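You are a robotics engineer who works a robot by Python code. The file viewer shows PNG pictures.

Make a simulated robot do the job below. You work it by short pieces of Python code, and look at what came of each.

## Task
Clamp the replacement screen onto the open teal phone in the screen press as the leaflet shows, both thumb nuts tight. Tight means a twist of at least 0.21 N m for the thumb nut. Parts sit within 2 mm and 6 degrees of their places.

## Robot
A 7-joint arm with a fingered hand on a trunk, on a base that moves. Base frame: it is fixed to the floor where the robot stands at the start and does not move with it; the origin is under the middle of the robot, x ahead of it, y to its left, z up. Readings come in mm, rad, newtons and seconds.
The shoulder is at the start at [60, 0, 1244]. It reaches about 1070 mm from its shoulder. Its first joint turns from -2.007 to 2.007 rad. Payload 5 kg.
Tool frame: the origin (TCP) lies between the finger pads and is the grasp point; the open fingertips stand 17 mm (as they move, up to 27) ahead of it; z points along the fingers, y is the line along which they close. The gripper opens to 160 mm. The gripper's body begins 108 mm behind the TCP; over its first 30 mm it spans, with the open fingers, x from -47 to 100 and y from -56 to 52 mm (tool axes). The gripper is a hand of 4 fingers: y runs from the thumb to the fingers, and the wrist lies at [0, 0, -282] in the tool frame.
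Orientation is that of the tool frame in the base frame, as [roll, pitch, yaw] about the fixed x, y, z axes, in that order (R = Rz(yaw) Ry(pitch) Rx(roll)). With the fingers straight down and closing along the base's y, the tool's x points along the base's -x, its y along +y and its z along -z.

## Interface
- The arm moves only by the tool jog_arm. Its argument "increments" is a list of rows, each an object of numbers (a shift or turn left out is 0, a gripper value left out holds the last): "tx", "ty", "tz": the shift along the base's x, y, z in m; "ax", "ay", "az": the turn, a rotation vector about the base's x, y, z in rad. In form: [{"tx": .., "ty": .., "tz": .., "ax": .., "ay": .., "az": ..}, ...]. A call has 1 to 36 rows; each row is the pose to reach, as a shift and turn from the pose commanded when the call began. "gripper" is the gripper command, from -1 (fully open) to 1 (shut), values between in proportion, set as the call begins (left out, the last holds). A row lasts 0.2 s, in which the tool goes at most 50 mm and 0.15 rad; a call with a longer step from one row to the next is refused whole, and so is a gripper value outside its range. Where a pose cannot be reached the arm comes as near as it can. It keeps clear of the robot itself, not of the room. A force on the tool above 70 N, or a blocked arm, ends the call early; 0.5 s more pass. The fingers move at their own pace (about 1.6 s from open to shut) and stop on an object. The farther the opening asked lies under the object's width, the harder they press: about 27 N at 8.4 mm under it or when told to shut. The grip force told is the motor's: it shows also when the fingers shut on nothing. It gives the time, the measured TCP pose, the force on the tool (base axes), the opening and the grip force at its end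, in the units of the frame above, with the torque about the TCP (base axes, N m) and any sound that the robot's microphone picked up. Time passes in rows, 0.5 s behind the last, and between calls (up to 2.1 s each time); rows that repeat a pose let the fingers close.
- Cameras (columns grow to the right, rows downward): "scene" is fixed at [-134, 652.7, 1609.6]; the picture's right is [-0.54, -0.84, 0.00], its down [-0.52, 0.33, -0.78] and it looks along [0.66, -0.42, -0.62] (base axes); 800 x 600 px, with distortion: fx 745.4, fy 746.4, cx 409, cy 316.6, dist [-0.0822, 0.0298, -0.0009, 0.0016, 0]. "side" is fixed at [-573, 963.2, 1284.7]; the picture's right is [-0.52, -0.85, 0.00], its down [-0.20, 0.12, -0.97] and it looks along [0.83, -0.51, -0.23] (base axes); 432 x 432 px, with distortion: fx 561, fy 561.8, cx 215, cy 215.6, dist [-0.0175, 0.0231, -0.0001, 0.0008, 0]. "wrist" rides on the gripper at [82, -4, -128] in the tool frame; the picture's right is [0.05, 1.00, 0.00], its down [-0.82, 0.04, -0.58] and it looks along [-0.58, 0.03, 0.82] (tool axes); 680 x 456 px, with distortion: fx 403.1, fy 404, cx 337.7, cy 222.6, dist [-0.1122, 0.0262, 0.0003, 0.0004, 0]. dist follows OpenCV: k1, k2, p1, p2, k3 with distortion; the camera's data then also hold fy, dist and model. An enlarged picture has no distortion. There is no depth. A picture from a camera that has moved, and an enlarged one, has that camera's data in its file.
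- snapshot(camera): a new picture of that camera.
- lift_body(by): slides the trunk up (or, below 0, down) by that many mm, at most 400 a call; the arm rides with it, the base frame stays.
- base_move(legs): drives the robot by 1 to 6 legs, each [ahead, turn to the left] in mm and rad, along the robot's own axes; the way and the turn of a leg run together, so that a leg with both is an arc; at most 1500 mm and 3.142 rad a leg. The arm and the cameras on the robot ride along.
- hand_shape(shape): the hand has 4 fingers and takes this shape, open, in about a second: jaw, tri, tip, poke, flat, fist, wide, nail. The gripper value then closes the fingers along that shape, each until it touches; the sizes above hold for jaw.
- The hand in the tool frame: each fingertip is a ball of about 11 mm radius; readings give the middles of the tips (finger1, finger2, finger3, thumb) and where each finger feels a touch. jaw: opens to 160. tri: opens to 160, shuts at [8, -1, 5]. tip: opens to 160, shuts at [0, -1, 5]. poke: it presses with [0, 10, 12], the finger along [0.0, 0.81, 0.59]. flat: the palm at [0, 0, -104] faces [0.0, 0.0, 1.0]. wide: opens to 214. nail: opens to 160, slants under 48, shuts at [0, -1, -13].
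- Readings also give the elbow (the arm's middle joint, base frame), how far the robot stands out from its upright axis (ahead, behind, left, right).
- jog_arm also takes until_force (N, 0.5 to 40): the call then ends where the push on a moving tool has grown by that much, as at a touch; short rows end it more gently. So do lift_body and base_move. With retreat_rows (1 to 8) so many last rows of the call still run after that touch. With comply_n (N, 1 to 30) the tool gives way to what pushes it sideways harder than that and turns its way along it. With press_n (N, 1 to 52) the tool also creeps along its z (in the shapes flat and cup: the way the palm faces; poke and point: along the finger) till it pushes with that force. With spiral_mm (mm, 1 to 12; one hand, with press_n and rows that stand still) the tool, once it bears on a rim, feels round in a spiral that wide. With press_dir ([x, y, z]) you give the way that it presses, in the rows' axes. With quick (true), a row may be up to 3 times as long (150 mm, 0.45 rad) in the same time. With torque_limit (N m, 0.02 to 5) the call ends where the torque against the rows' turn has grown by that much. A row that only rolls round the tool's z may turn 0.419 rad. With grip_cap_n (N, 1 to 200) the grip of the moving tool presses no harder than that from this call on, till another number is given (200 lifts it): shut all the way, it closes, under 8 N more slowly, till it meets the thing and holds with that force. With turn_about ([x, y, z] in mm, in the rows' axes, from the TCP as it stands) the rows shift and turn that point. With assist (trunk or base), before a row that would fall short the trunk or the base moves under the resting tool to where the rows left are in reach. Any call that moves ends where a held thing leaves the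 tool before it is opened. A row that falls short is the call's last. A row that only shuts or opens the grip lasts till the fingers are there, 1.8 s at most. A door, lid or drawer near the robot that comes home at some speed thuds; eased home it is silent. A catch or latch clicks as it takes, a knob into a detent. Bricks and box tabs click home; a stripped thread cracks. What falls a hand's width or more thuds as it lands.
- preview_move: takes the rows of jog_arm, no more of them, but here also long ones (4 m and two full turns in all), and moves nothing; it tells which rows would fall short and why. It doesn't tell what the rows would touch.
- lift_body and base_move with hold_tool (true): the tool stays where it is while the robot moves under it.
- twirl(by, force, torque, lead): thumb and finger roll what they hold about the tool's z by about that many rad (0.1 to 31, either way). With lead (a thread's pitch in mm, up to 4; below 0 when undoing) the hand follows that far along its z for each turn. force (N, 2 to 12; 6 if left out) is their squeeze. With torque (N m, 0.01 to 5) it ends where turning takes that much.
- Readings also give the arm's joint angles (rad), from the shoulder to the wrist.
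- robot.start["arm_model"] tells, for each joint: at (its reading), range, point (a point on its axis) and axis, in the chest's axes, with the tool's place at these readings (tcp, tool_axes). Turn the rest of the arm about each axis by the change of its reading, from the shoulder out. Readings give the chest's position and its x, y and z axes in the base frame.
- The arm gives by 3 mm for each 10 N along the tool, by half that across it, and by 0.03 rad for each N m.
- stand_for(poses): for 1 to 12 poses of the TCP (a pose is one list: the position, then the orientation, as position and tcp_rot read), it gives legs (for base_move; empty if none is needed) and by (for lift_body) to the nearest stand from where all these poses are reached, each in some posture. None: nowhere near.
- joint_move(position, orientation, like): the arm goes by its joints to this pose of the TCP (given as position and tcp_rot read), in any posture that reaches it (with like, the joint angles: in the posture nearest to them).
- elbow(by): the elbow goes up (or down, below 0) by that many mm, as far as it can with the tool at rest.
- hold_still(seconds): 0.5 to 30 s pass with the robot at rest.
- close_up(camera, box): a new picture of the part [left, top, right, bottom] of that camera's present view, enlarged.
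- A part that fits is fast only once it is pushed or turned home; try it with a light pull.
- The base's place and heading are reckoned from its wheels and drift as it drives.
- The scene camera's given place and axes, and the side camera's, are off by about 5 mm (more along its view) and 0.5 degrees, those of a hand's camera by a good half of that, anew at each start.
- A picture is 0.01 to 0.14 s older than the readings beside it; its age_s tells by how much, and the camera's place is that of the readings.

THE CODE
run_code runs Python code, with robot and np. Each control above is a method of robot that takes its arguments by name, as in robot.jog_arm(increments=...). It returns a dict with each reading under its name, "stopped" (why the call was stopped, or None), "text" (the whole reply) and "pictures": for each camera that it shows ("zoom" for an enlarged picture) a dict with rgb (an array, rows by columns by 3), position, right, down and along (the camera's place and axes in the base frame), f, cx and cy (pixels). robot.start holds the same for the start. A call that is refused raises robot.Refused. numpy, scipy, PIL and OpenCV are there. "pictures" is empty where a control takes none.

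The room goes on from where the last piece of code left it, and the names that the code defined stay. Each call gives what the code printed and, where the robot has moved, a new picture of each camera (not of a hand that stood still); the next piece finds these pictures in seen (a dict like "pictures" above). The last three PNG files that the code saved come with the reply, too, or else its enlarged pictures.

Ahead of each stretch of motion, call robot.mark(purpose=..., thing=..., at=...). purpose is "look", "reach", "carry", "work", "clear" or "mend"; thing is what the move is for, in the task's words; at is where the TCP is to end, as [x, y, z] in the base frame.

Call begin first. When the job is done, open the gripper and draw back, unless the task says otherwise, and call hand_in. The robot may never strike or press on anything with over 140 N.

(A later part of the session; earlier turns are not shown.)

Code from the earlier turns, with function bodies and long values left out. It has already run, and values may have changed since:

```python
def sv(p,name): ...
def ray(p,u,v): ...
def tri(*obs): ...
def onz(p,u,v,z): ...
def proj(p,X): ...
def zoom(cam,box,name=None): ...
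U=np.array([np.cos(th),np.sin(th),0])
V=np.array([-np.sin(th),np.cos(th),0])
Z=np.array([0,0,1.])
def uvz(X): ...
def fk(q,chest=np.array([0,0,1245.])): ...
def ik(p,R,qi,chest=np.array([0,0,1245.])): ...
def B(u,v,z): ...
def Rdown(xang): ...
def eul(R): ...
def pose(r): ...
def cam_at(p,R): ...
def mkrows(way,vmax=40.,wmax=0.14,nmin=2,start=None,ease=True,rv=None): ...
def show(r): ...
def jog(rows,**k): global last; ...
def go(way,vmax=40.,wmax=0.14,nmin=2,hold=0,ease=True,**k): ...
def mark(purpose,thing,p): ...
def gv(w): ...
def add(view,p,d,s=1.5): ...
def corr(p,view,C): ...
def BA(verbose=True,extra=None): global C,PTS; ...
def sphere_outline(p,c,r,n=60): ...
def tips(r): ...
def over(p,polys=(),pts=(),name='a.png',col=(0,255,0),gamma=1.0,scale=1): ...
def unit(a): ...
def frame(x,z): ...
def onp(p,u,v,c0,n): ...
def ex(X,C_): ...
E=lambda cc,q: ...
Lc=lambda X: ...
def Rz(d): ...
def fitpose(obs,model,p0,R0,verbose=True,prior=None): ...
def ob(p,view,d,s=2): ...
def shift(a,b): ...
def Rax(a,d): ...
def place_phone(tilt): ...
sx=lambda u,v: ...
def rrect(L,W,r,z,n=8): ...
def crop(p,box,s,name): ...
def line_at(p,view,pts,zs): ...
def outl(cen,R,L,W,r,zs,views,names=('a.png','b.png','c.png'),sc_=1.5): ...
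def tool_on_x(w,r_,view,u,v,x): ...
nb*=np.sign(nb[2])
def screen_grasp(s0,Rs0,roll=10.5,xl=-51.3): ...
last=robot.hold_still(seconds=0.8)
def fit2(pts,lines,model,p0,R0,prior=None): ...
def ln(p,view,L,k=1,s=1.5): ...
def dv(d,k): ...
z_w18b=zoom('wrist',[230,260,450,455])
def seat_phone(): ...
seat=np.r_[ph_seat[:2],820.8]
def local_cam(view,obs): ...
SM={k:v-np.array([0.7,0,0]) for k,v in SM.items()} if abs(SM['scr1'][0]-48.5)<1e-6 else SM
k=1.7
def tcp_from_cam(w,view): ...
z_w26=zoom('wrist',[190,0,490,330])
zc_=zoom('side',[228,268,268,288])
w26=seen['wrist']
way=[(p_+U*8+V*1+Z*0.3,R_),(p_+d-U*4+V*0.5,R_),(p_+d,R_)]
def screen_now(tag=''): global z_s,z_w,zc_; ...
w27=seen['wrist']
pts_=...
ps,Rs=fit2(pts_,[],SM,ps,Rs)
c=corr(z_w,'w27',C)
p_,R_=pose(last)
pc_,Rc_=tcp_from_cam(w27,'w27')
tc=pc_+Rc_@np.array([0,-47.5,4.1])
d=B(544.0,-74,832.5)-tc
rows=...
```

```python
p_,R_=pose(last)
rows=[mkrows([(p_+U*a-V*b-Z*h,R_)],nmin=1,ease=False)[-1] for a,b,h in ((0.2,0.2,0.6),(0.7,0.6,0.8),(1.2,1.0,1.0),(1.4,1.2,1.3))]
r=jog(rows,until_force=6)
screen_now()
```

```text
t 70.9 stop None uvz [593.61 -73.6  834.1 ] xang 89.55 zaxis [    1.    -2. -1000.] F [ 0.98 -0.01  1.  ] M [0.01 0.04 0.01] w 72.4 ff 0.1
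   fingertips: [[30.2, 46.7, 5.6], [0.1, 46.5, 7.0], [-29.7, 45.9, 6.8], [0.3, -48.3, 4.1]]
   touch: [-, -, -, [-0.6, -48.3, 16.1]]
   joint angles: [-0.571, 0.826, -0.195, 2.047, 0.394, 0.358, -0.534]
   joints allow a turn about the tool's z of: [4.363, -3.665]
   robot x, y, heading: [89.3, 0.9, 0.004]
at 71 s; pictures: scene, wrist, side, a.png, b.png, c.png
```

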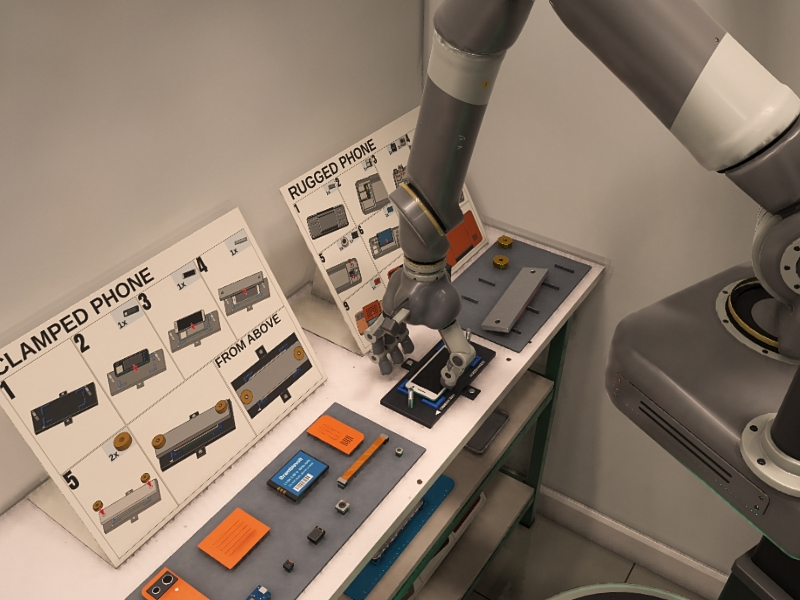

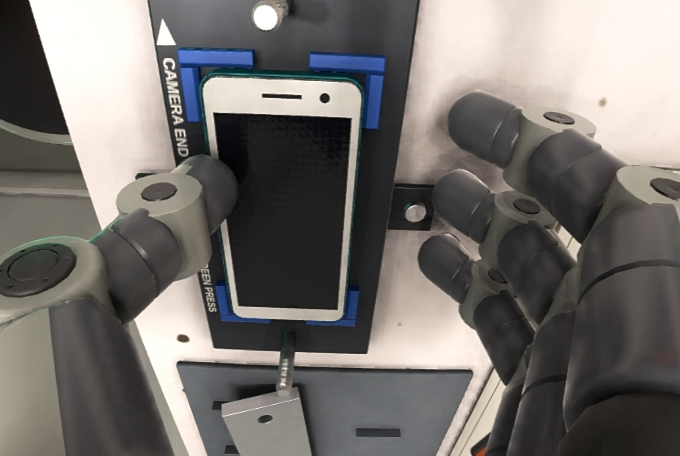

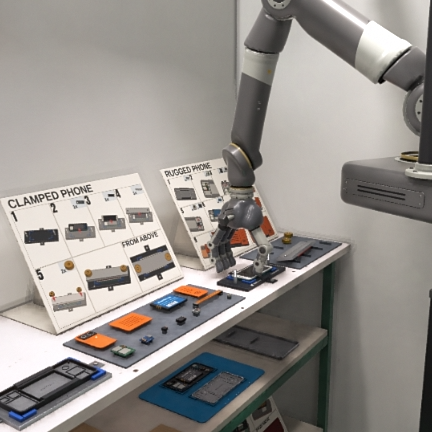

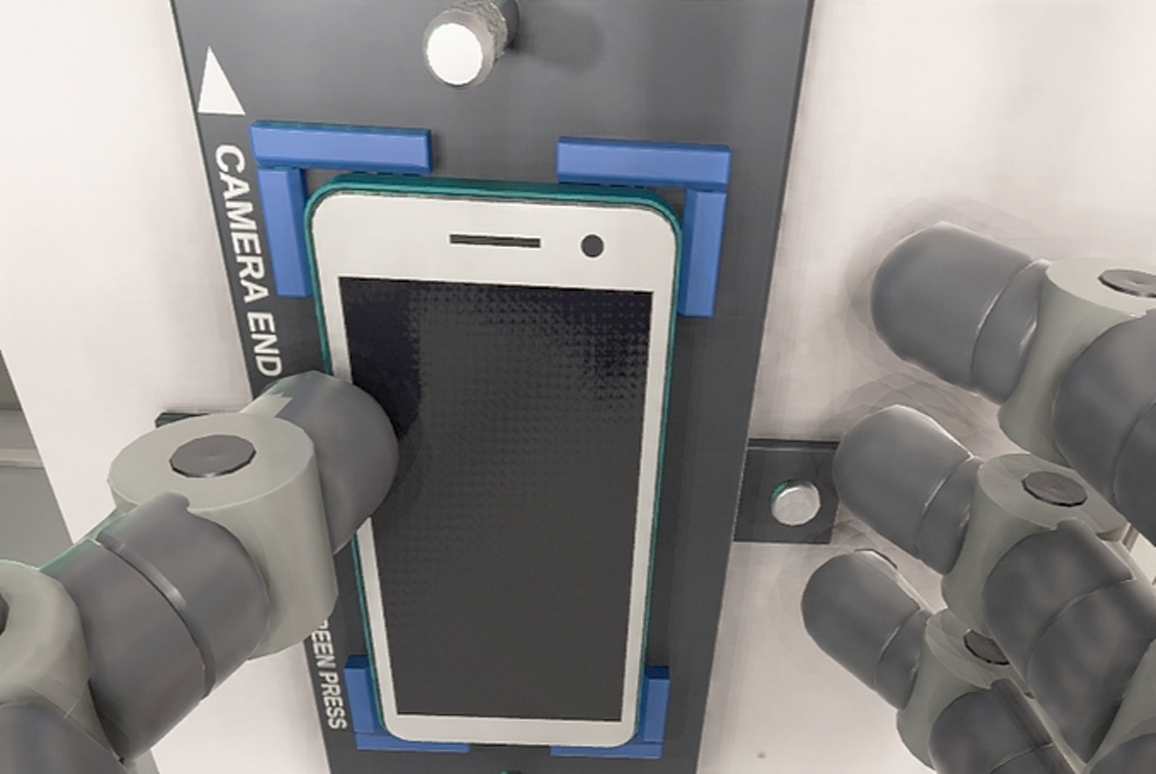

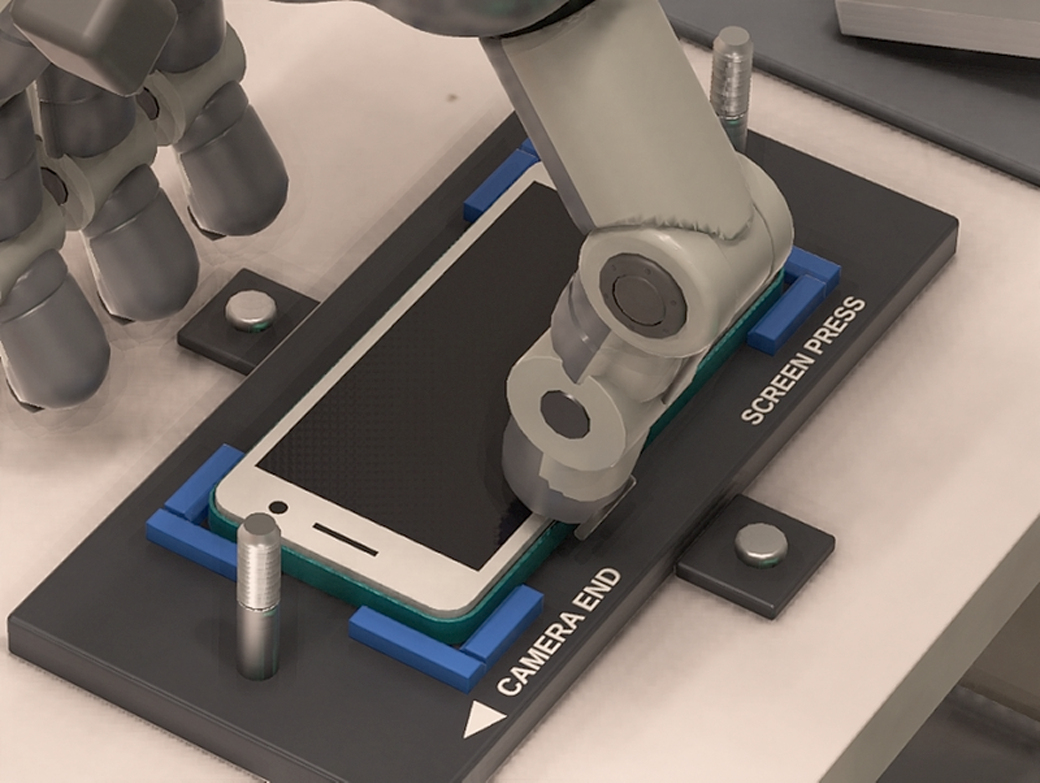

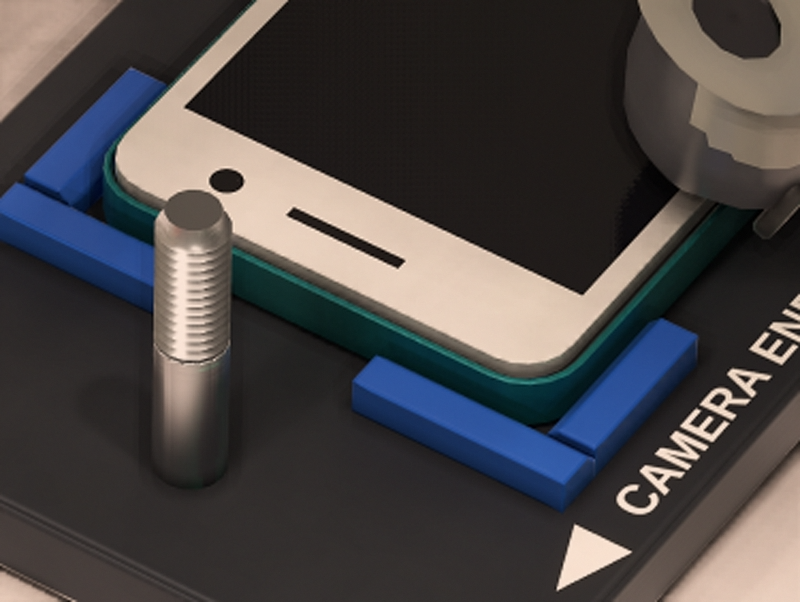

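```python
w28=seen['wrist']
local_cam('w28',[(z_w,'bkLN',250/k,125/k,1),(z_w,'bkLF',731/k,150/k,1),(z_w,'bkRN',357/k,748/k,1),(z_w,'bkRF',661/k,757/k,1),(z_w,'studL',454/k,53/k,1),(z_w,'scrF',795/k,505/k,1)])
zc_=zoom('side',[225,252,280,290]);over(zc_,name='a.png',scale=2.2)
zw_=zoom('wrist',[185,55,385,140],'b.png');zw2_=zoom('wrist',[205,260,375,340],'c.png')
pts_=ob(z_w,'w28',dv(dict(scr2=(338,277),scr1=(652,292),scr3=(395,714),scr4=(620,720),fcam=(592,245)),k),1)+ob(z_s,'scene',dv(dict(scr1=(255,466),scr2=(479,570),scr4=(533,183),fcam=(278,507)),1.3),1.5)
ps,Rs=fit2(pts_,[],SM,ps,Rs)
print(uvz(ps),uvz(ps-seat),uvz(Rs.T)*1000)
print(uvz(ps+np.array([[60,28,0],[60,-28,0],[-60,28,0],[-60,-28,0]])@Rs.T))
```

```text
w28 [-1.14 -1.18 -0.54] [-0.03  0.06  0.01] [-0.5  1.2 -0.8  0.7  0.9 -0.4 -0.7 -0.2  0.2 -0.8  0.2 -0.4]
res [-0.5 -0.4  0.  -0.9  0.5 -0.1  0.1 -0.3  0.5  1.   0.   0.3 -0.  -0.1  0.7 -0.6  0.2 -0.2]
[572.39 -97.41 819.23] [ 0.75 -0.23 -1.57] [[   7.22  999.97   -0.16]
 [-999.92    7.22   10.78]
 [  10.78    0.08  999.94]]
[[ 544.83  -37.21  819.52]
 [ 600.82  -37.61  818.92]
 [ 543.96 -157.2   819.54]
 [ 599.95 -157.61  818.94]]
at 71 s; pictures: a.png, b.png, c.png
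```

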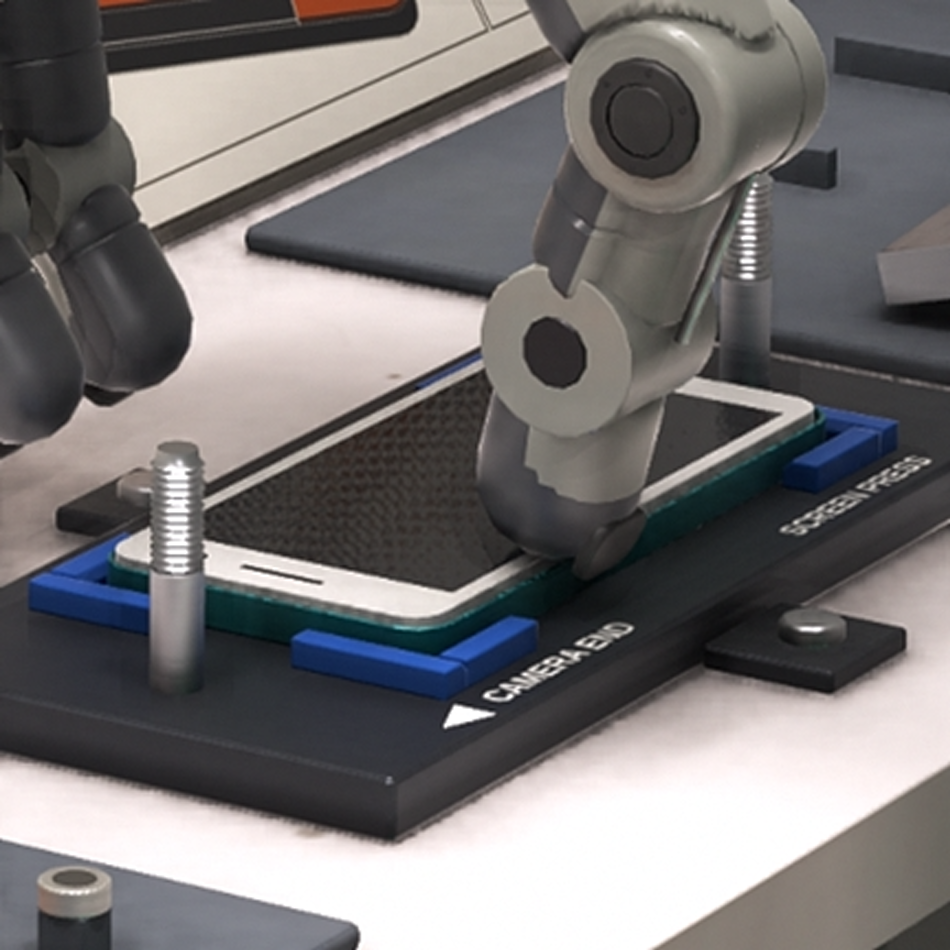

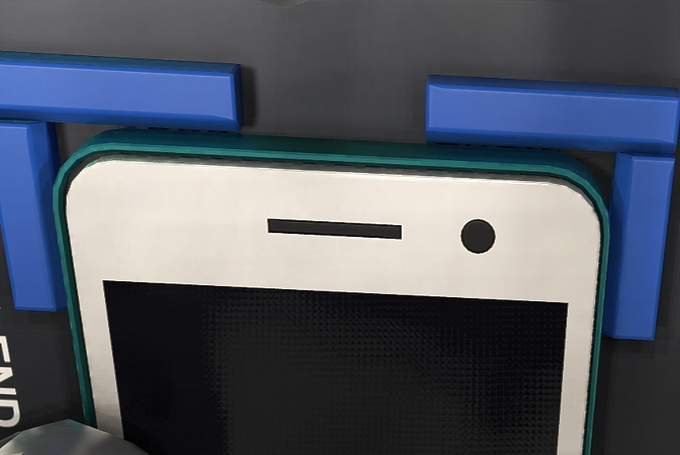

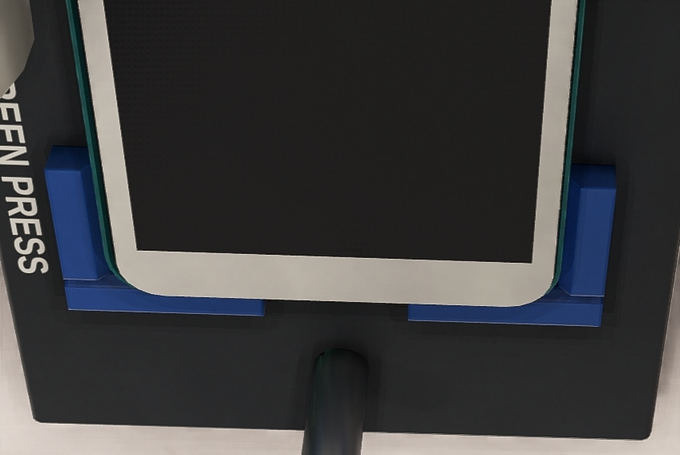

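```python
z_b1=zoom('scene',[475,285,540,340],'a.png');z_b2=zoom('scene',[505,255,565,305],'b.png');z_b3=zoom('side',[265,232,325,272]);over(z_b3,name='c.png',scale=2.2)
```

```text
at 71 s; pictures: a.png, b.png, c.png
```

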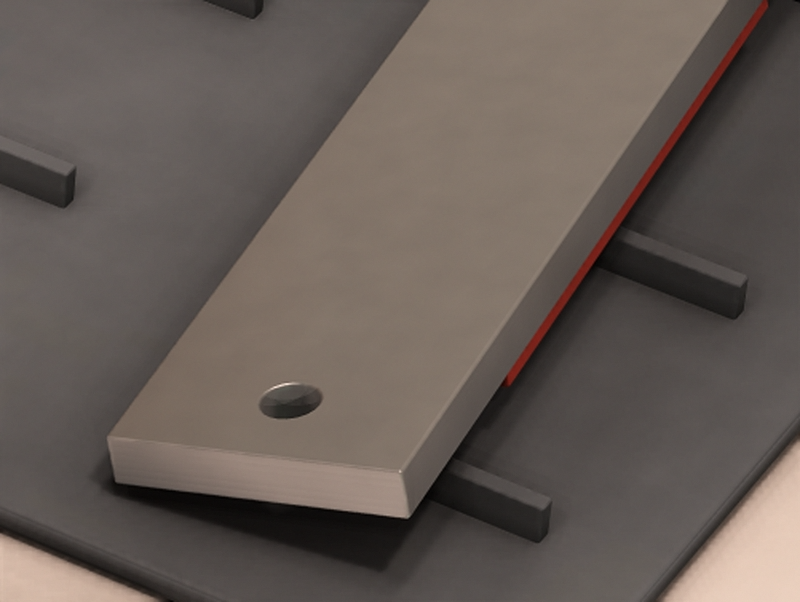

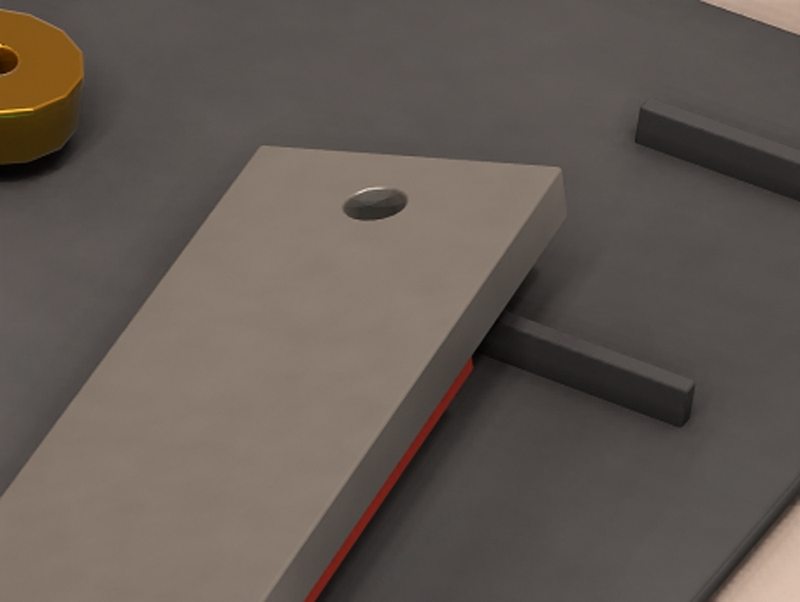

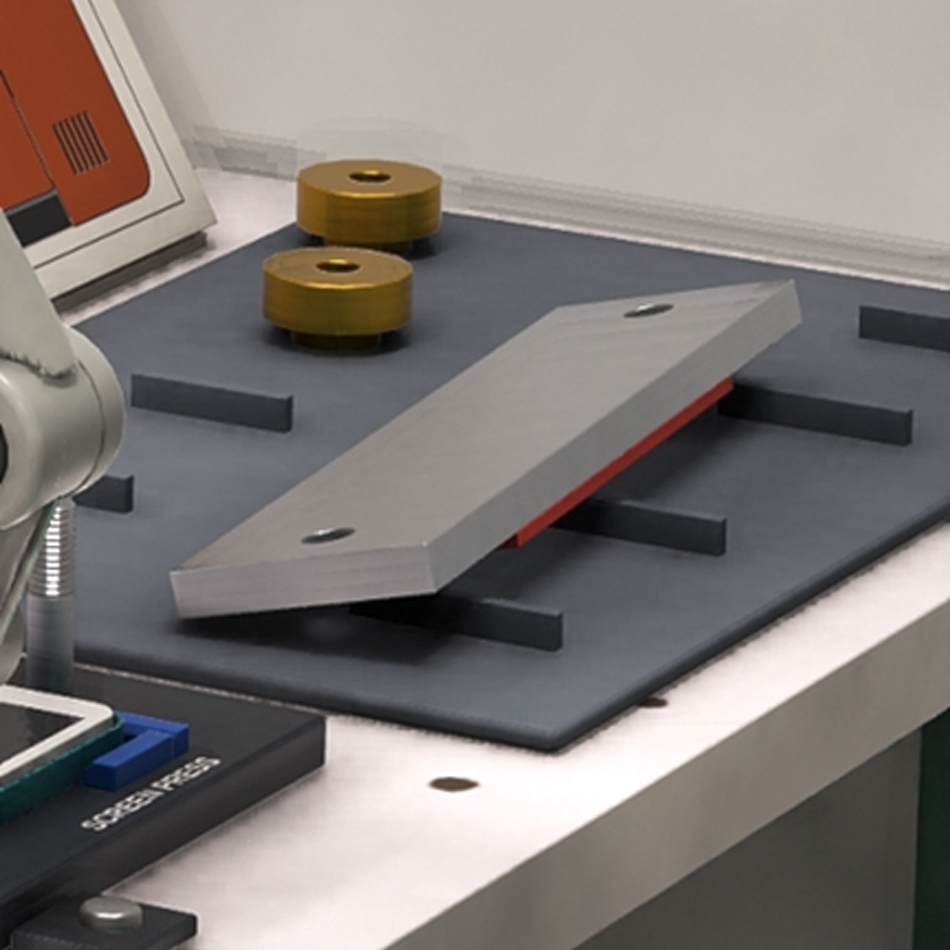

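```python
# bar model: x toward the +v end, y toward the high (near) side, z up; origin top centre
Q={n:PTS[n] for n in('bar1','bar2','bar3','bar4','holeNear','holeFar')}
b0=(Q['holeNear']+Q['holeFar'])/2;Rb0=frame(Q['holeNear']-Q['holeFar'],nb)
print({n:((X-b0)@Rb0).round(1).tolist() for n,X in Q.items()})
BM={'bar1':[-99,-24.9,0],'bar2':[-99,24.9,0],'bar3':[99,24.9,0],'bar4':[99,-24.9,0],'holeNear':[84,0,0],'holeFar':[-84,0,0]}
BM={n:np.array(v,float) for n,v in BM.items()}
for n in('bar1','bar2','bar3','bar4'): BM[n+'b']=BM[n]-[0,0,10]
pts_=ob(z_b1,'scene',dict(bar4=(108,436),bar3=(403,472),holeNear=(291,400),bar4b=(114,482),bar3b=(411,518)))+ob(z_b2,'scene',dict(bar1=(260,146),bar2=(560,168),holeFar=(375,203)))
pts_+=ob(z_b3,'side',dv(dict(bar4=(169,571),bar3=(427,545),bar2=(794,280),bar1=(560,307),holeNear=(329,535),holeFar=(648,310)),2.2),1)
pts_+=ob(z_w18b,'w18',dict(holeNear=(279,116),holeFar=(350,368),bar2=(299,406),bar1=(409,361),bar3=(183,114)),1.5)
pb,Rb=fit2(pts_,[],BM,b0,Rb0);print(uvz(pb),uvz(Rb.T),np.degrees(np.arccos(Rb[2,2])))
print(uvz(pb+np.array([[0,24.9,0],[0,-24.9,0]])@Rb.T))
def bar_grasp(pb,Rb,yf=38.3,rel=16.3):
    Rg=Rax(Rb[:,0],-rel)@frame(Rb[:,0],-Rb[:,2])
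    nail=pb+Rb@np.array([0,-24.9-1.3,-2.9])
    return nail-Rg@np.array([0,yf-0.8,6.2+13.2]),Rg
pg,Rg=bar_grasp(pb,Rb);print(uvz(pg),uvz(Rg.T))
print((pg+np.array([[0,38.3,6.2],[0,-41,4],[0,-27,2.8]])@Rg.T-pb)@Rb)
```

```text
{'bar1': [-98.9, -24.6, -0.3], 'bar2': [-98.8, 24.7, -0.3], 'bar3': [98.6, 24.7, -0.4], 'bar4': [98.6, -24.7, -0.1], 'holeNear': [84.0, -0.0, -0.1], 'holeFar': [-84.0, -0.0, 0.1]}
res [-0.5 -1.1  0.  -1.1  0.3 -0.8  1.3  2.5  0.3  2.9  0.2 -0.8  1.2 -0.3  0.2  0.5 -0.3 -0.8 -0.2 -1.1  0.3 -0.6 -1.7 -0.2 -0.5 -0.4  0.2  0.4  1.1
  0.6  0.4 -0.6 -0.4 -0.7  0.7 -0.5  0.8 -0.3]
[ 561.94 -336.62  823.13] [[-0.09  1.    0.  ]
 [-0.97 -0.09  0.24]
 [ 0.24  0.02  0.97]] 13.754937692481725
[[ 537.86 -338.85  829.05]
 [ 586.02 -334.38  817.21]]
[ 548.44 -337.88  831.8 ] [[-0.09  1.    0.  ]
 [ 0.99  0.09  0.04]
 [ 0.04  0.01 -1.  ]]
[[  0.   -23.26   9.99]
 [  0.    53.47 -10.15]
 [  0.    40.37  -5.07]]
at 71 s; pictures: none, as the robot has not moved
```

```python
c=corr(z_b1,'scene',C);c2=corr(z_w18b,'w18',C);c3=corr(z_b3,'side',C)
print([uvz(onz(c,*q,804.6)) for q in((738,319),(544,542))],[uvz(onz(c,*q,812.4)) for q in((741,286),(748,275),(630,228))])
print([uvz(onz(c2,*q,812.4)) for q in((183,233),(185,240),(232,238))])
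```

```text
[array([ 514.21, -333.05,  804.6 ]), array([ 514.57, -265.  ,  804.6 ])] [array([ 513.96, -331.57,  812.4 ]), array([ 514.29, -334.82,  812.4 ]), array([ 535.56, -335.35,  812.4 ])]
[array([ 514.64, -327.06,  812.4 ]), array([ 514.66, -331.65,  812.4 ]), array([ 531.02, -333.07,  812.4 ])]
at 71 s; pictures: none, as the robot has not moved
```

```python
p_,R_=pose(last)
pg,Rg=bar_grasp(pb,Rb,rel=15.6);pg=pg-Rb[:,0]*5.5
up=p_+Z*14
mark('clear','replacement screen',up)
jog([dict(tz=0.003),dict(tz=0.009)])
mark('reach','pressure bar',pg)
r=go([(B(580,-130,866),R_),(pg+Z*38+V*50,Rg),(pg+Z*26,Rg)],vmax=[25,40,20],gripper=gv(56),hold=1)
w29=seen['wrist']
print(uvz(tips(last)))
```

```text
t 71.8 stop None uvz [592.87 -75.46 843.8 ] xang 89.55 zaxis [    3.    -2. -1000.] F [-0.26 -0.1   0.  ] M [0.03 0.02 0.01] w 72.0 ff 0.0
   fingertips: [[30.2, 46.7, 5.6], [0.1, 46.5, 7.0], [-29.7, 45.9, 6.8], [0.3, -48.3, 4.1]]
   joint angles: [-0.574, 0.805, -0.206, 2.056, 0.384, 0.372, -0.534]
   joints allow a turn about the tool's z of: [4.363, -3.665]
   robot x, y, heading: [89.3, 0.9, 0.004]
t 74.2 stop None uvz [ 550.1  -342.74  858.5 ] xang 95.33 zaxis [  38.    6. -999.] F [-0.16 -0.36  0.  ] M [ 0.01  0.01 -0.01] w 55.3 ff 0.1
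   fingertips: [[30.7, 39.4, 5.8], [-0.3, 38.9, 7.0], [-29.6, 38.9, 6.2], [0.3, -39.9, 3.7]]
   joint angles: [0.073, 0.803, -0.134, 1.951, 0.22, 0.445, -1.103]
   joints allow a turn about the tool's z of: [5.061, -2.793]
   robot x, y, heading: [89.3, 0.9, 0.004]
[[ 586.66 -308.48  854.29]
 [ 589.09 -339.39  853.01]
 [ 591.79 -368.56  853.75]
 [ 510.51 -346.12  853.26]]
at 74 s; pictures: scene, wrist, side
```

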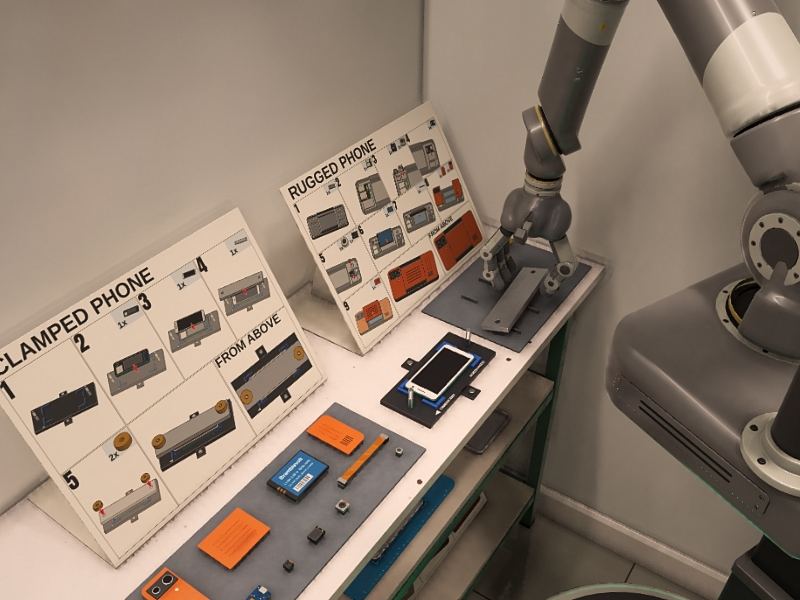

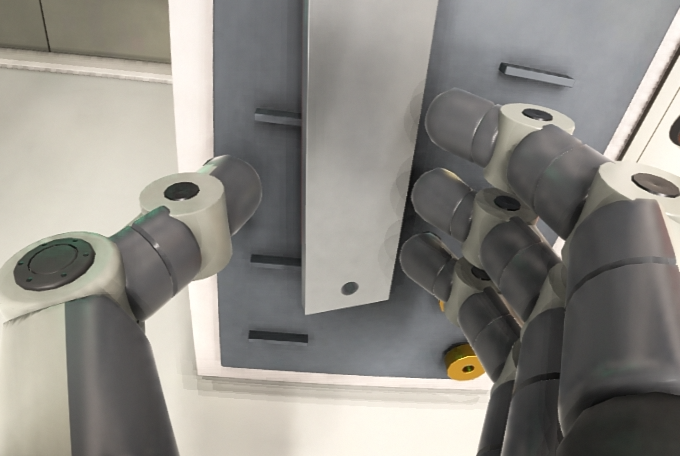

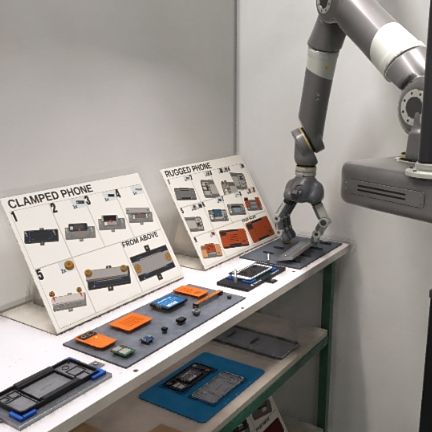

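```python
z_w29=zoom('wrist',[240,0,460,330]);c=corr(z_w29,'w29',C)
rect=lambda h:pb+np.array([[-99,-24.9,h],[-99,24.9,h],[99,24.9,h],[99,-24.9,h],[-99,-24.9,h]])@Rb.T
def dense(Pn): return np.vstack([np.linspace(a,b,20) for a,b in zip(Pn[:-1],Pn[1:])])
D=dense(rect(0));D=D[(D-c['position'])@c['along']>40]
over(z_w29,[proj(c,D)],proj(c,pb+Rb@BM['holeFar']),'a.png',gamma=1.2,scale=2)
z_seat=zoom('scene',[385,325,500,420]);over(z_seat,name='b.png',gamma=0.7,scale=1.3)
zc_=zoom('side',[225,252,280,290]);over(zc_,name='c.png',scale=2.2)
```

```text
at 74 s; pictures: a.png, b.png, c.png
```

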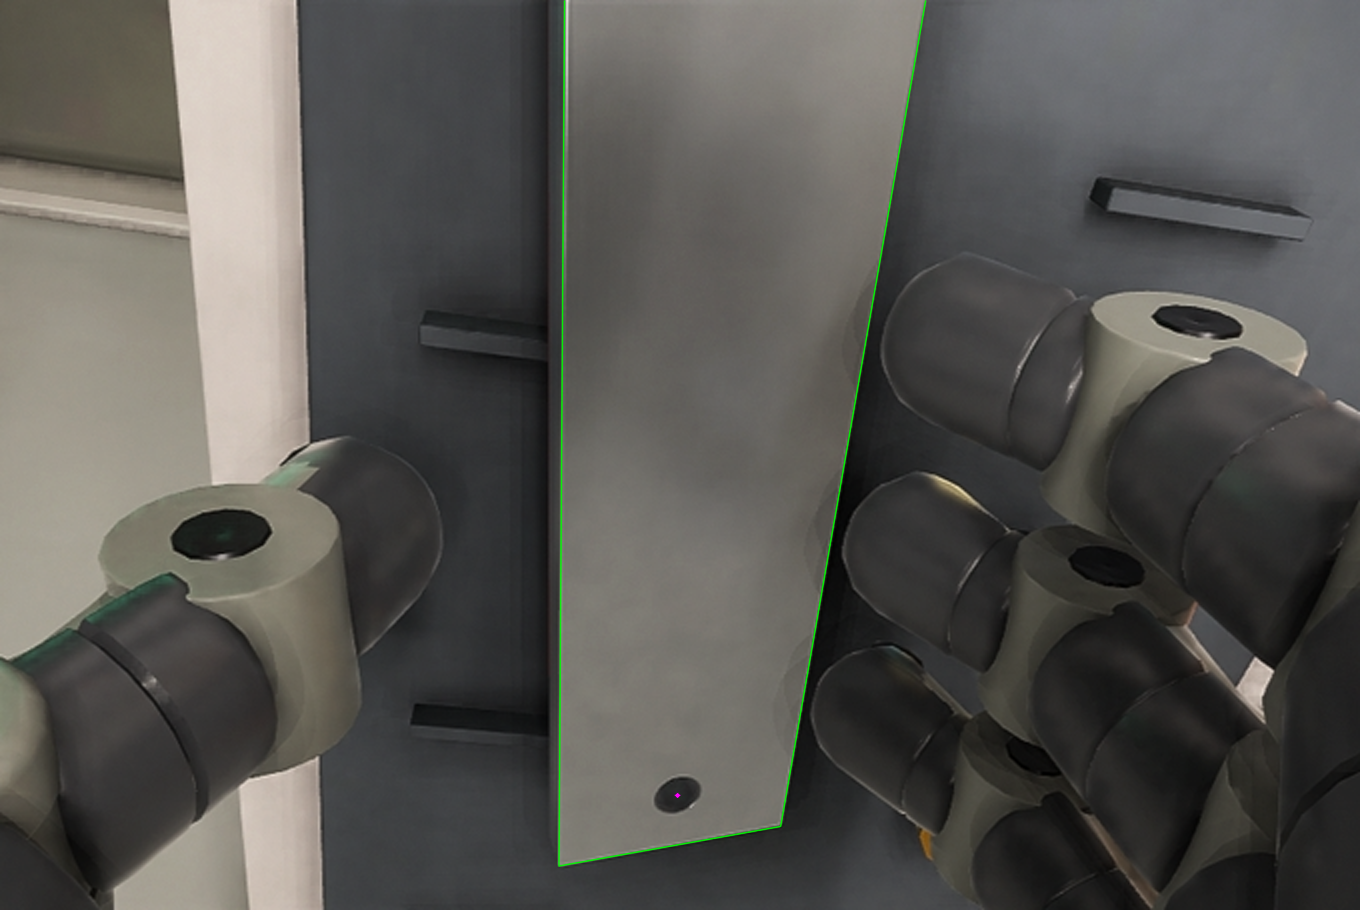

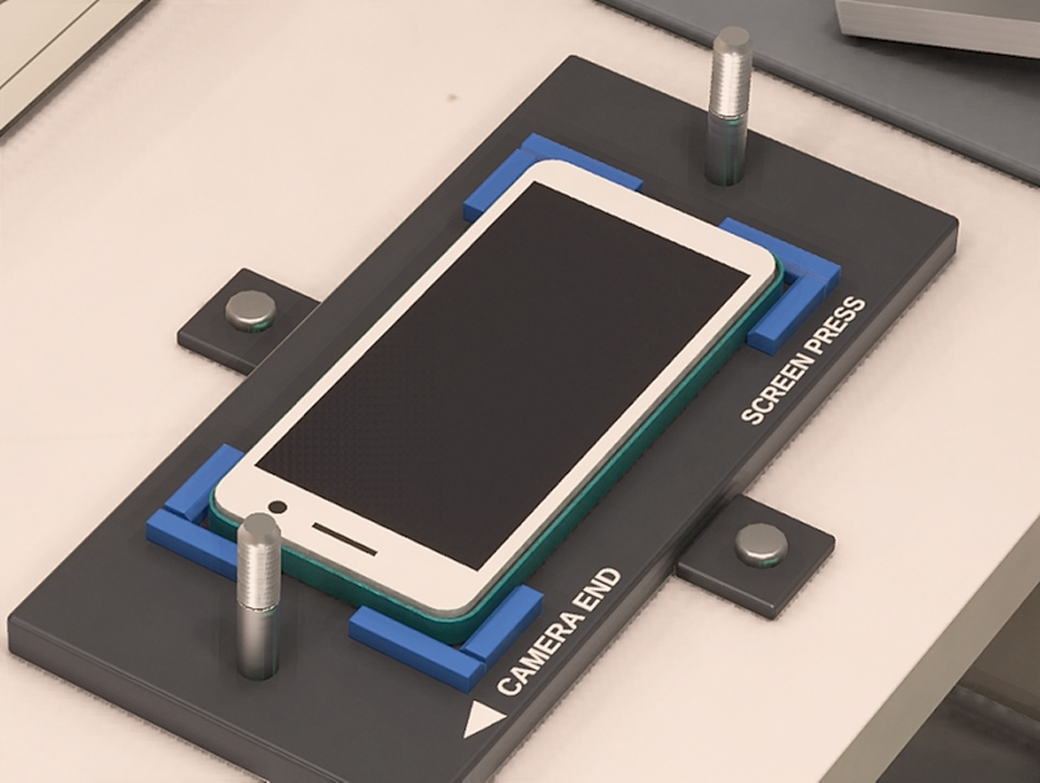

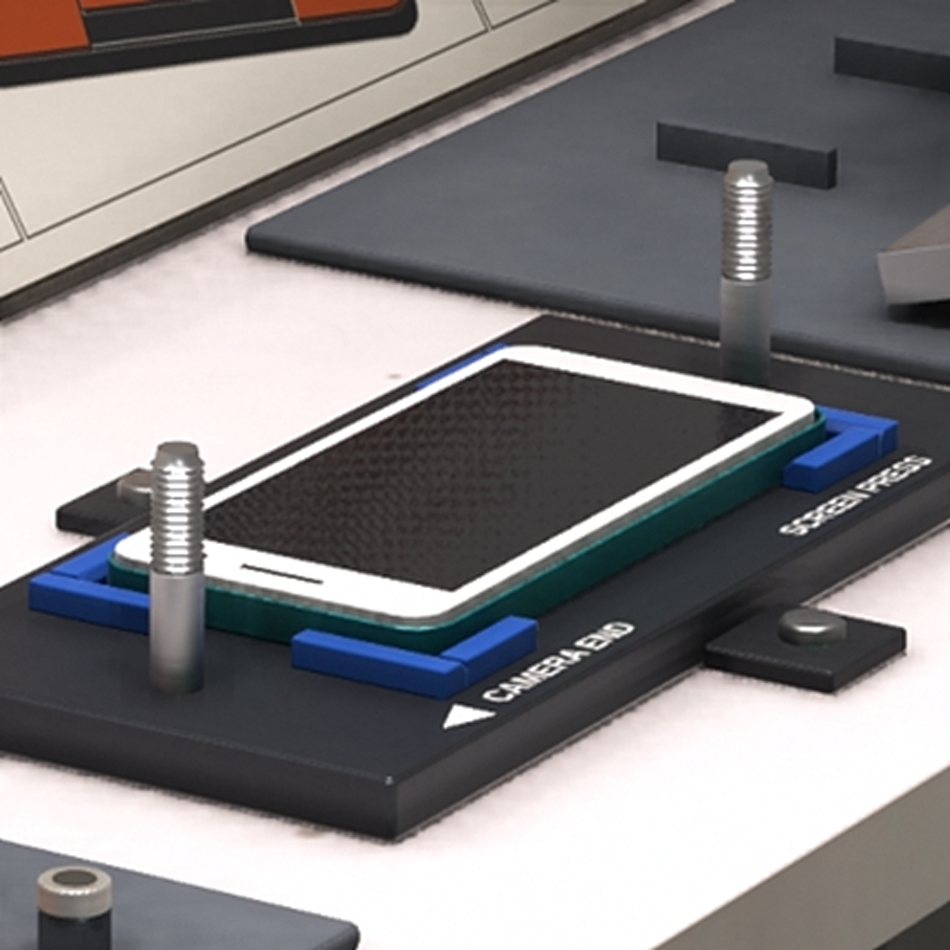

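```python
show(last)
print(uvz(pg), np.round(Rg,3))
print(uvz(pb), np.round(Rb,3))
print(last.keys())
import inspect
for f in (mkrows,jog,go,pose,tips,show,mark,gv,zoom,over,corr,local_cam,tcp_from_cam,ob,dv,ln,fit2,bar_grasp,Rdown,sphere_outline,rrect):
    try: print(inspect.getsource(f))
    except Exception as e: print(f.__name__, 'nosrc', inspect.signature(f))
print(BM)
print(PTS)
```

```text
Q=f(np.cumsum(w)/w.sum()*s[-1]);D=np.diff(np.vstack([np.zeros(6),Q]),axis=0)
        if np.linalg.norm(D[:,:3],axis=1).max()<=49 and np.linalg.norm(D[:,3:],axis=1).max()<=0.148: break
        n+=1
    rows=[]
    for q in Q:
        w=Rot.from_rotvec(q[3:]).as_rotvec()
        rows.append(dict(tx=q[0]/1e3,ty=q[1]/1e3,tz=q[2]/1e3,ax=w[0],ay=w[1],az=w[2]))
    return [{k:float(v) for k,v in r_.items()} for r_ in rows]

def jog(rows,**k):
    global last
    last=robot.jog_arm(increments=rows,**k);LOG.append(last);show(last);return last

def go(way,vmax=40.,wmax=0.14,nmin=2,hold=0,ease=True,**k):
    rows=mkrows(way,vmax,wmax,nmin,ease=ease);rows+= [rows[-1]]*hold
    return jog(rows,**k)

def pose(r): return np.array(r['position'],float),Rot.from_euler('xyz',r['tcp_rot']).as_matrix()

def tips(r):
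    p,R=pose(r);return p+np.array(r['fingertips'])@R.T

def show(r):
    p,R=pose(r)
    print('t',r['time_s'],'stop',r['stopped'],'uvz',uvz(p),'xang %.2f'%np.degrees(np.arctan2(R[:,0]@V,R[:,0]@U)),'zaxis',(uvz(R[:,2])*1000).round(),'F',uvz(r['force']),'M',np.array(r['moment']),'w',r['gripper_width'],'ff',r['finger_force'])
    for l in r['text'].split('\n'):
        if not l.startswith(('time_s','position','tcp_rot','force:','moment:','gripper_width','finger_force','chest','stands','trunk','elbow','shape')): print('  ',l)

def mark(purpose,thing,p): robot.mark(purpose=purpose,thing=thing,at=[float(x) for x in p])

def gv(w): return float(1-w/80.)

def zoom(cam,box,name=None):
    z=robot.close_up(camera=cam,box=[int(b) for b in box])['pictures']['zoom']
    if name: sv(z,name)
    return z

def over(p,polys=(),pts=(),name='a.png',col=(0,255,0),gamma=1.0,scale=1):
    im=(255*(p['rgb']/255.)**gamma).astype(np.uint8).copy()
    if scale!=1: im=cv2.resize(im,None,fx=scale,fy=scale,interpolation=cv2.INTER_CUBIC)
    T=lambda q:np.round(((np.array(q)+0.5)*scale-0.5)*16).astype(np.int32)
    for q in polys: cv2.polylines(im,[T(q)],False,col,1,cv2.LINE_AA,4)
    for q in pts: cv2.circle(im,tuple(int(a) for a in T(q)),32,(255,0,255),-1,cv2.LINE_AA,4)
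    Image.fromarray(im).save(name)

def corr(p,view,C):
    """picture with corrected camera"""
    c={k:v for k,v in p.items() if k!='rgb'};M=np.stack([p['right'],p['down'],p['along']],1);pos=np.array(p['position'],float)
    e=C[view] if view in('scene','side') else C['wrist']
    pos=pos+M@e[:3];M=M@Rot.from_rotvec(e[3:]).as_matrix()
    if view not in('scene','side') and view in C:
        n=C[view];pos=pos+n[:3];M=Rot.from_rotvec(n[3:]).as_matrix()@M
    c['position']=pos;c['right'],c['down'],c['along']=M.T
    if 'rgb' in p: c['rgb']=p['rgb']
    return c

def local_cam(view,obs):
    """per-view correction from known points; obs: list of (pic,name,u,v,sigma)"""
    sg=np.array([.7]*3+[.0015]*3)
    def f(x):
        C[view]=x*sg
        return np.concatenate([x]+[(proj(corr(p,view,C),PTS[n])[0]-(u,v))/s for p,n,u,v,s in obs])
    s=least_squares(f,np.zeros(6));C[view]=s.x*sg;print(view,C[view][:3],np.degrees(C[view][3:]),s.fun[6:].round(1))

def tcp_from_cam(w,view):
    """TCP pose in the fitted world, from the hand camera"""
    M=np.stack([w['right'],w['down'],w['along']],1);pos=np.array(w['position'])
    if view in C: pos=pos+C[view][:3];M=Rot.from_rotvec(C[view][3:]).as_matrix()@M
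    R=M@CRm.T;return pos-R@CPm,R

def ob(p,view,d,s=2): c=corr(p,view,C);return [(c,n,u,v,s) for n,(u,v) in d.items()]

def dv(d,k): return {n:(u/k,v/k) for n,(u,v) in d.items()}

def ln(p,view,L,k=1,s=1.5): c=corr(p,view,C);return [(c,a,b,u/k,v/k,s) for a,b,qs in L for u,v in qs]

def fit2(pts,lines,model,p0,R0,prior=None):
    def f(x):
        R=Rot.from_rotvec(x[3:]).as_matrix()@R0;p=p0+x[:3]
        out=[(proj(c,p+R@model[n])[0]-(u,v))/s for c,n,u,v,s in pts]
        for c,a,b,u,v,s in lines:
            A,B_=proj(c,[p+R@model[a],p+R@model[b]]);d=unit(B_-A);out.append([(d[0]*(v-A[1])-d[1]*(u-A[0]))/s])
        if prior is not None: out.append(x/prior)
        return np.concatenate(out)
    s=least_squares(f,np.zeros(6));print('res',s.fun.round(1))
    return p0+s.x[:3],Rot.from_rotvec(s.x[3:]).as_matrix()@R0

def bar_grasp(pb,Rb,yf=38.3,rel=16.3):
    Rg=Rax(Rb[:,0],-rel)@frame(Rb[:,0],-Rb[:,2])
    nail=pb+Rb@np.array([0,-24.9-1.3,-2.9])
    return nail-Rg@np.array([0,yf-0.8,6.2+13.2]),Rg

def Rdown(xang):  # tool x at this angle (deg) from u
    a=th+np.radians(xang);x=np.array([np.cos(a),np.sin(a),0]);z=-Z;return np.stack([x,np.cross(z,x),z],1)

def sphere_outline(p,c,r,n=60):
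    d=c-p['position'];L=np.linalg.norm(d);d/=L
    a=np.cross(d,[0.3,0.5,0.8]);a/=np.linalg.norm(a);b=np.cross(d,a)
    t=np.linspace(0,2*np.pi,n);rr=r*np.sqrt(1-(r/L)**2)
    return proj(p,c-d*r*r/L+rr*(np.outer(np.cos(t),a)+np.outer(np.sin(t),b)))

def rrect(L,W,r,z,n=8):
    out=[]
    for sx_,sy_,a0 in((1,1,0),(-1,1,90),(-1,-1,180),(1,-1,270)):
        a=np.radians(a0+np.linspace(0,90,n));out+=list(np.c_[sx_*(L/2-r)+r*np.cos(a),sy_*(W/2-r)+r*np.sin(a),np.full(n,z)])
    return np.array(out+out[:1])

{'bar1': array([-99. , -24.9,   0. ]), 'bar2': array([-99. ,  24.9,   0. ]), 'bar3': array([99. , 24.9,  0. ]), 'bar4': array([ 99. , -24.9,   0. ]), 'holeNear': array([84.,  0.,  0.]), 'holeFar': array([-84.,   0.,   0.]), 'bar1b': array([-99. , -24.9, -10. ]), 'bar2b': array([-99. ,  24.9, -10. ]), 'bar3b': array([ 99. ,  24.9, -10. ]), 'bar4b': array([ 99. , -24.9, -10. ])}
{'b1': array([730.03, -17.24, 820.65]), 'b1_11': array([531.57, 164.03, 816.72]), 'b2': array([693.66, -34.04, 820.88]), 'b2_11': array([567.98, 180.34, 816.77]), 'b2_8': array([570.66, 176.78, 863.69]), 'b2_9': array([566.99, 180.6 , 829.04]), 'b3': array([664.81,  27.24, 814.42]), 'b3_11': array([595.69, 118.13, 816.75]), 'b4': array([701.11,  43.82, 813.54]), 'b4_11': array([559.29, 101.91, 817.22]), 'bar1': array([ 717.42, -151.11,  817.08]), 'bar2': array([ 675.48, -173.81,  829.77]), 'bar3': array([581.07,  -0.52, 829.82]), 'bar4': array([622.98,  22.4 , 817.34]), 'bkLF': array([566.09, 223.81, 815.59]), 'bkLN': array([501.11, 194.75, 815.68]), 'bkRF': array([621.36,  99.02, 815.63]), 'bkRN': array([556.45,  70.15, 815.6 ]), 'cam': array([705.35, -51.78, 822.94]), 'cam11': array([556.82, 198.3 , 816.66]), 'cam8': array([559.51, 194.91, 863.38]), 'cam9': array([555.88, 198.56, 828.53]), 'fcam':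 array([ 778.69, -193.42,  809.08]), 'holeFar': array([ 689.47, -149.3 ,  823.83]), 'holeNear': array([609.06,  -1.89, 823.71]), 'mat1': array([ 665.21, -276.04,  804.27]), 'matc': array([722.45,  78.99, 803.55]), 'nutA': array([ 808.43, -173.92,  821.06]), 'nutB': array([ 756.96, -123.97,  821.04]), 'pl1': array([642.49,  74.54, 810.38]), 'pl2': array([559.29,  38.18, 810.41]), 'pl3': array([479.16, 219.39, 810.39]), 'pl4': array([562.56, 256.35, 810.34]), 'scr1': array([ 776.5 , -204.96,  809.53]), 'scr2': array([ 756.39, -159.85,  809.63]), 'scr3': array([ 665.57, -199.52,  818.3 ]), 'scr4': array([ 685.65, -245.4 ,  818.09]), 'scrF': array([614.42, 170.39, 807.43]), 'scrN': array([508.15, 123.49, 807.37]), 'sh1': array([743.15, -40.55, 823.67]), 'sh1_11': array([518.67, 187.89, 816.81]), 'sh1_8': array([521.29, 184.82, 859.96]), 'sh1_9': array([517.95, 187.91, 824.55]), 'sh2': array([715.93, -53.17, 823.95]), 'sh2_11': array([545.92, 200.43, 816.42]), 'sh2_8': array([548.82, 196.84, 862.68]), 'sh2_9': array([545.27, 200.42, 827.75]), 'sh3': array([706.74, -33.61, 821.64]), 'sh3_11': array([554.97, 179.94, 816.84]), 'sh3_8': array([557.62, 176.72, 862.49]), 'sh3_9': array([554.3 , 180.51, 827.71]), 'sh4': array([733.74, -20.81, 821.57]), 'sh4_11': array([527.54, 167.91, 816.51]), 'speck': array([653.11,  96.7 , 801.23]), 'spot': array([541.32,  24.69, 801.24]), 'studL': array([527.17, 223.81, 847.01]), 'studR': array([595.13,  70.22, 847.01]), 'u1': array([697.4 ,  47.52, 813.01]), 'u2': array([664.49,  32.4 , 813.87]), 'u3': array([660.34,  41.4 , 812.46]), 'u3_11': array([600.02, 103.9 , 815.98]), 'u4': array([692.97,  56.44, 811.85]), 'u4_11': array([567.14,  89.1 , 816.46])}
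at 74 s; pictures: none, as the robot has not moved
```

```python
show(last)
print(uvz(pg), np.round([uvz(c) for c in Rg.T],3))
print(uvz(pb), np.round([uvz(c) for c in Rb.T],3))
print(last.keys())
print(last['fingertips'])
w=robot.snapshot(camera='wrist')['pictures']['wrist'];sv(w,'w.png')
s=robot.snapshot(camera='scene')['pictures']['scene'];sv(s,'s.png')
zoom('side',[255,200,335,280],'z.png')
```

```text
t 74.2 stop None uvz [ 550.1  -342.74  858.5 ] xang 95.33 zaxis [  38.    6. -999.] F [-0.16 -0.36  0.  ] M [ 0.01  0.01 -0.01] w 55.3 ff 0.1
   fingertips: [[30.7, 39.4, 5.8], [-0.3, 38.9, 7.0], [-29.6, 38.9, 6.2], [0.3, -39.9, 3.7]]
   joint angles: [0.073, 0.803, -0.134, 1.951, 0.22, 0.445, -1.103]
   joints allow a turn about the tool's z of: [5.061, -2.793]
   robot x, y, heading: [89.3, 0.9, 0.004]
[ 549.16 -343.34  832.25] [[-0.09  1.    0.  ]
 [ 0.99  0.09  0.03]
 [ 0.03  0.01 -1.  ]]
[ 561.94 -336.62  823.13] [[-0.09  1.    0.  ]
 [-0.97 -0.09  0.24]
 [ 0.24  0.02  0.97]]
dict_keys(['stopped', 'text', 'time_s', 'position', 'tcp_rot', 'force', 'moment', 'gripper_width', 'finger_force', 'shape', 'fingertips', 'joint angles', 'elbow', "joints allow a turn about the tool's z of", 'trunk travel left (down, up)', 'robot x, y, heading', 'stands out', 'chest position', 'chest axes', 'pictures'])
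[[30.7, 39.4, 5.8], [-0.3, 38.9, 7.0], [-29.6, 38.9, 6.2], [0.3, -39.9, 3.7]]
at 74 s; pictures: w.png, s.png, z.png
```

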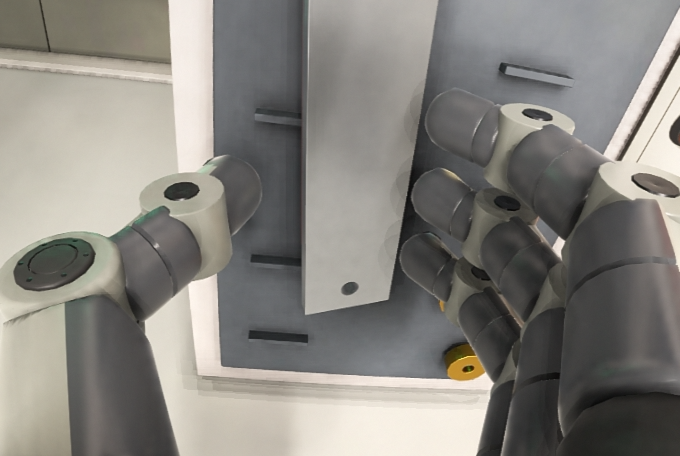

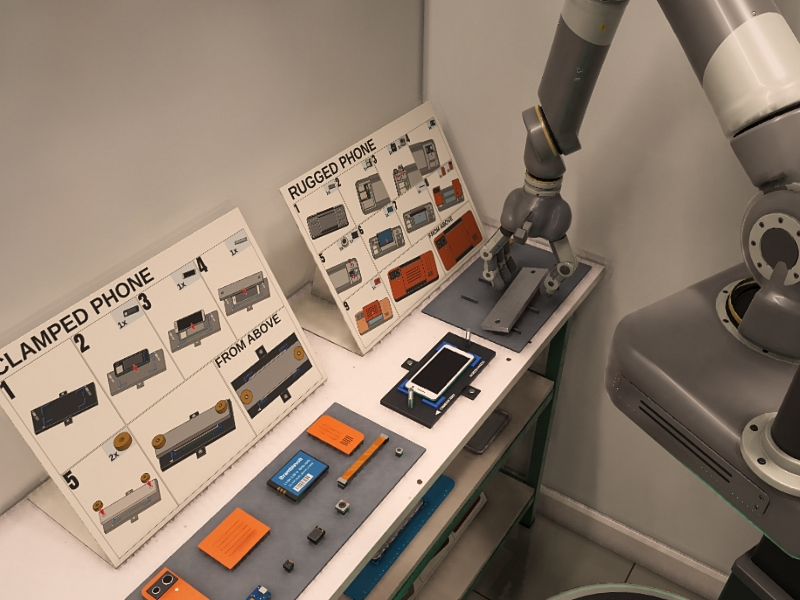

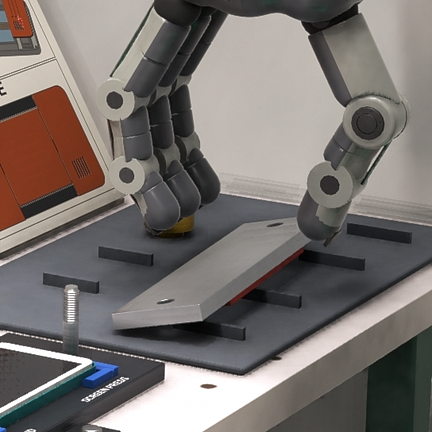

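```python
mark('reach','pressure bar',pg)
r=go([(pg,Rg)],vmax=5,until_force=2.0)
print(np.round([uvz(t) for t in tips(r)],1))
zoom('side',[265,222,325,282],'z.png')
zoom('scene',[470,225,590,345],'z2.png')
```

```text
t 76.4 stop stopped in row 7: the force on the tool changed by as much as was asked; the commanded pose now lies on the row's line, as far along as the tool got uvz [ 548.95 -343.32  831.5 ] xang 95.33 zaxis [   29.    -0. -1000.] F [ 1.08 -0.27  0.8 ] M [ 0.04 -0.01  0.01] w 55.3 ff 0.1
   fingertips: [[30.7, 39.4, 5.8], [-0.3, 38.9, 7.0], [-30.3, 38.9, 6.4], [0.3, -39.9, 3.7]]
   touch: [-, [0.3, 35.9, 15.8], -, -]
   joint angles: [0.08, 0.864, -0.124, 1.93, 0.232, 0.398, -1.089]
   joints allow a turn about the tool's z of: [5.061, -2.967]
   robot x, y, heading: [89.3, 0.9, 0.004]
   stopped in row 7: the force on the tool changed by as much as was asked; the commanded pose now lies on the row's line, as far along as the tool got
[[ 585.5 -309.1  826.7]
 [ 587.9 -340.   825.6]
 [ 590.7 -369.9  826.3]
 [ 509.3 -346.7  826.7]]
at 76 s; pictures: scene, wrist, side, z.png, z2.png
```

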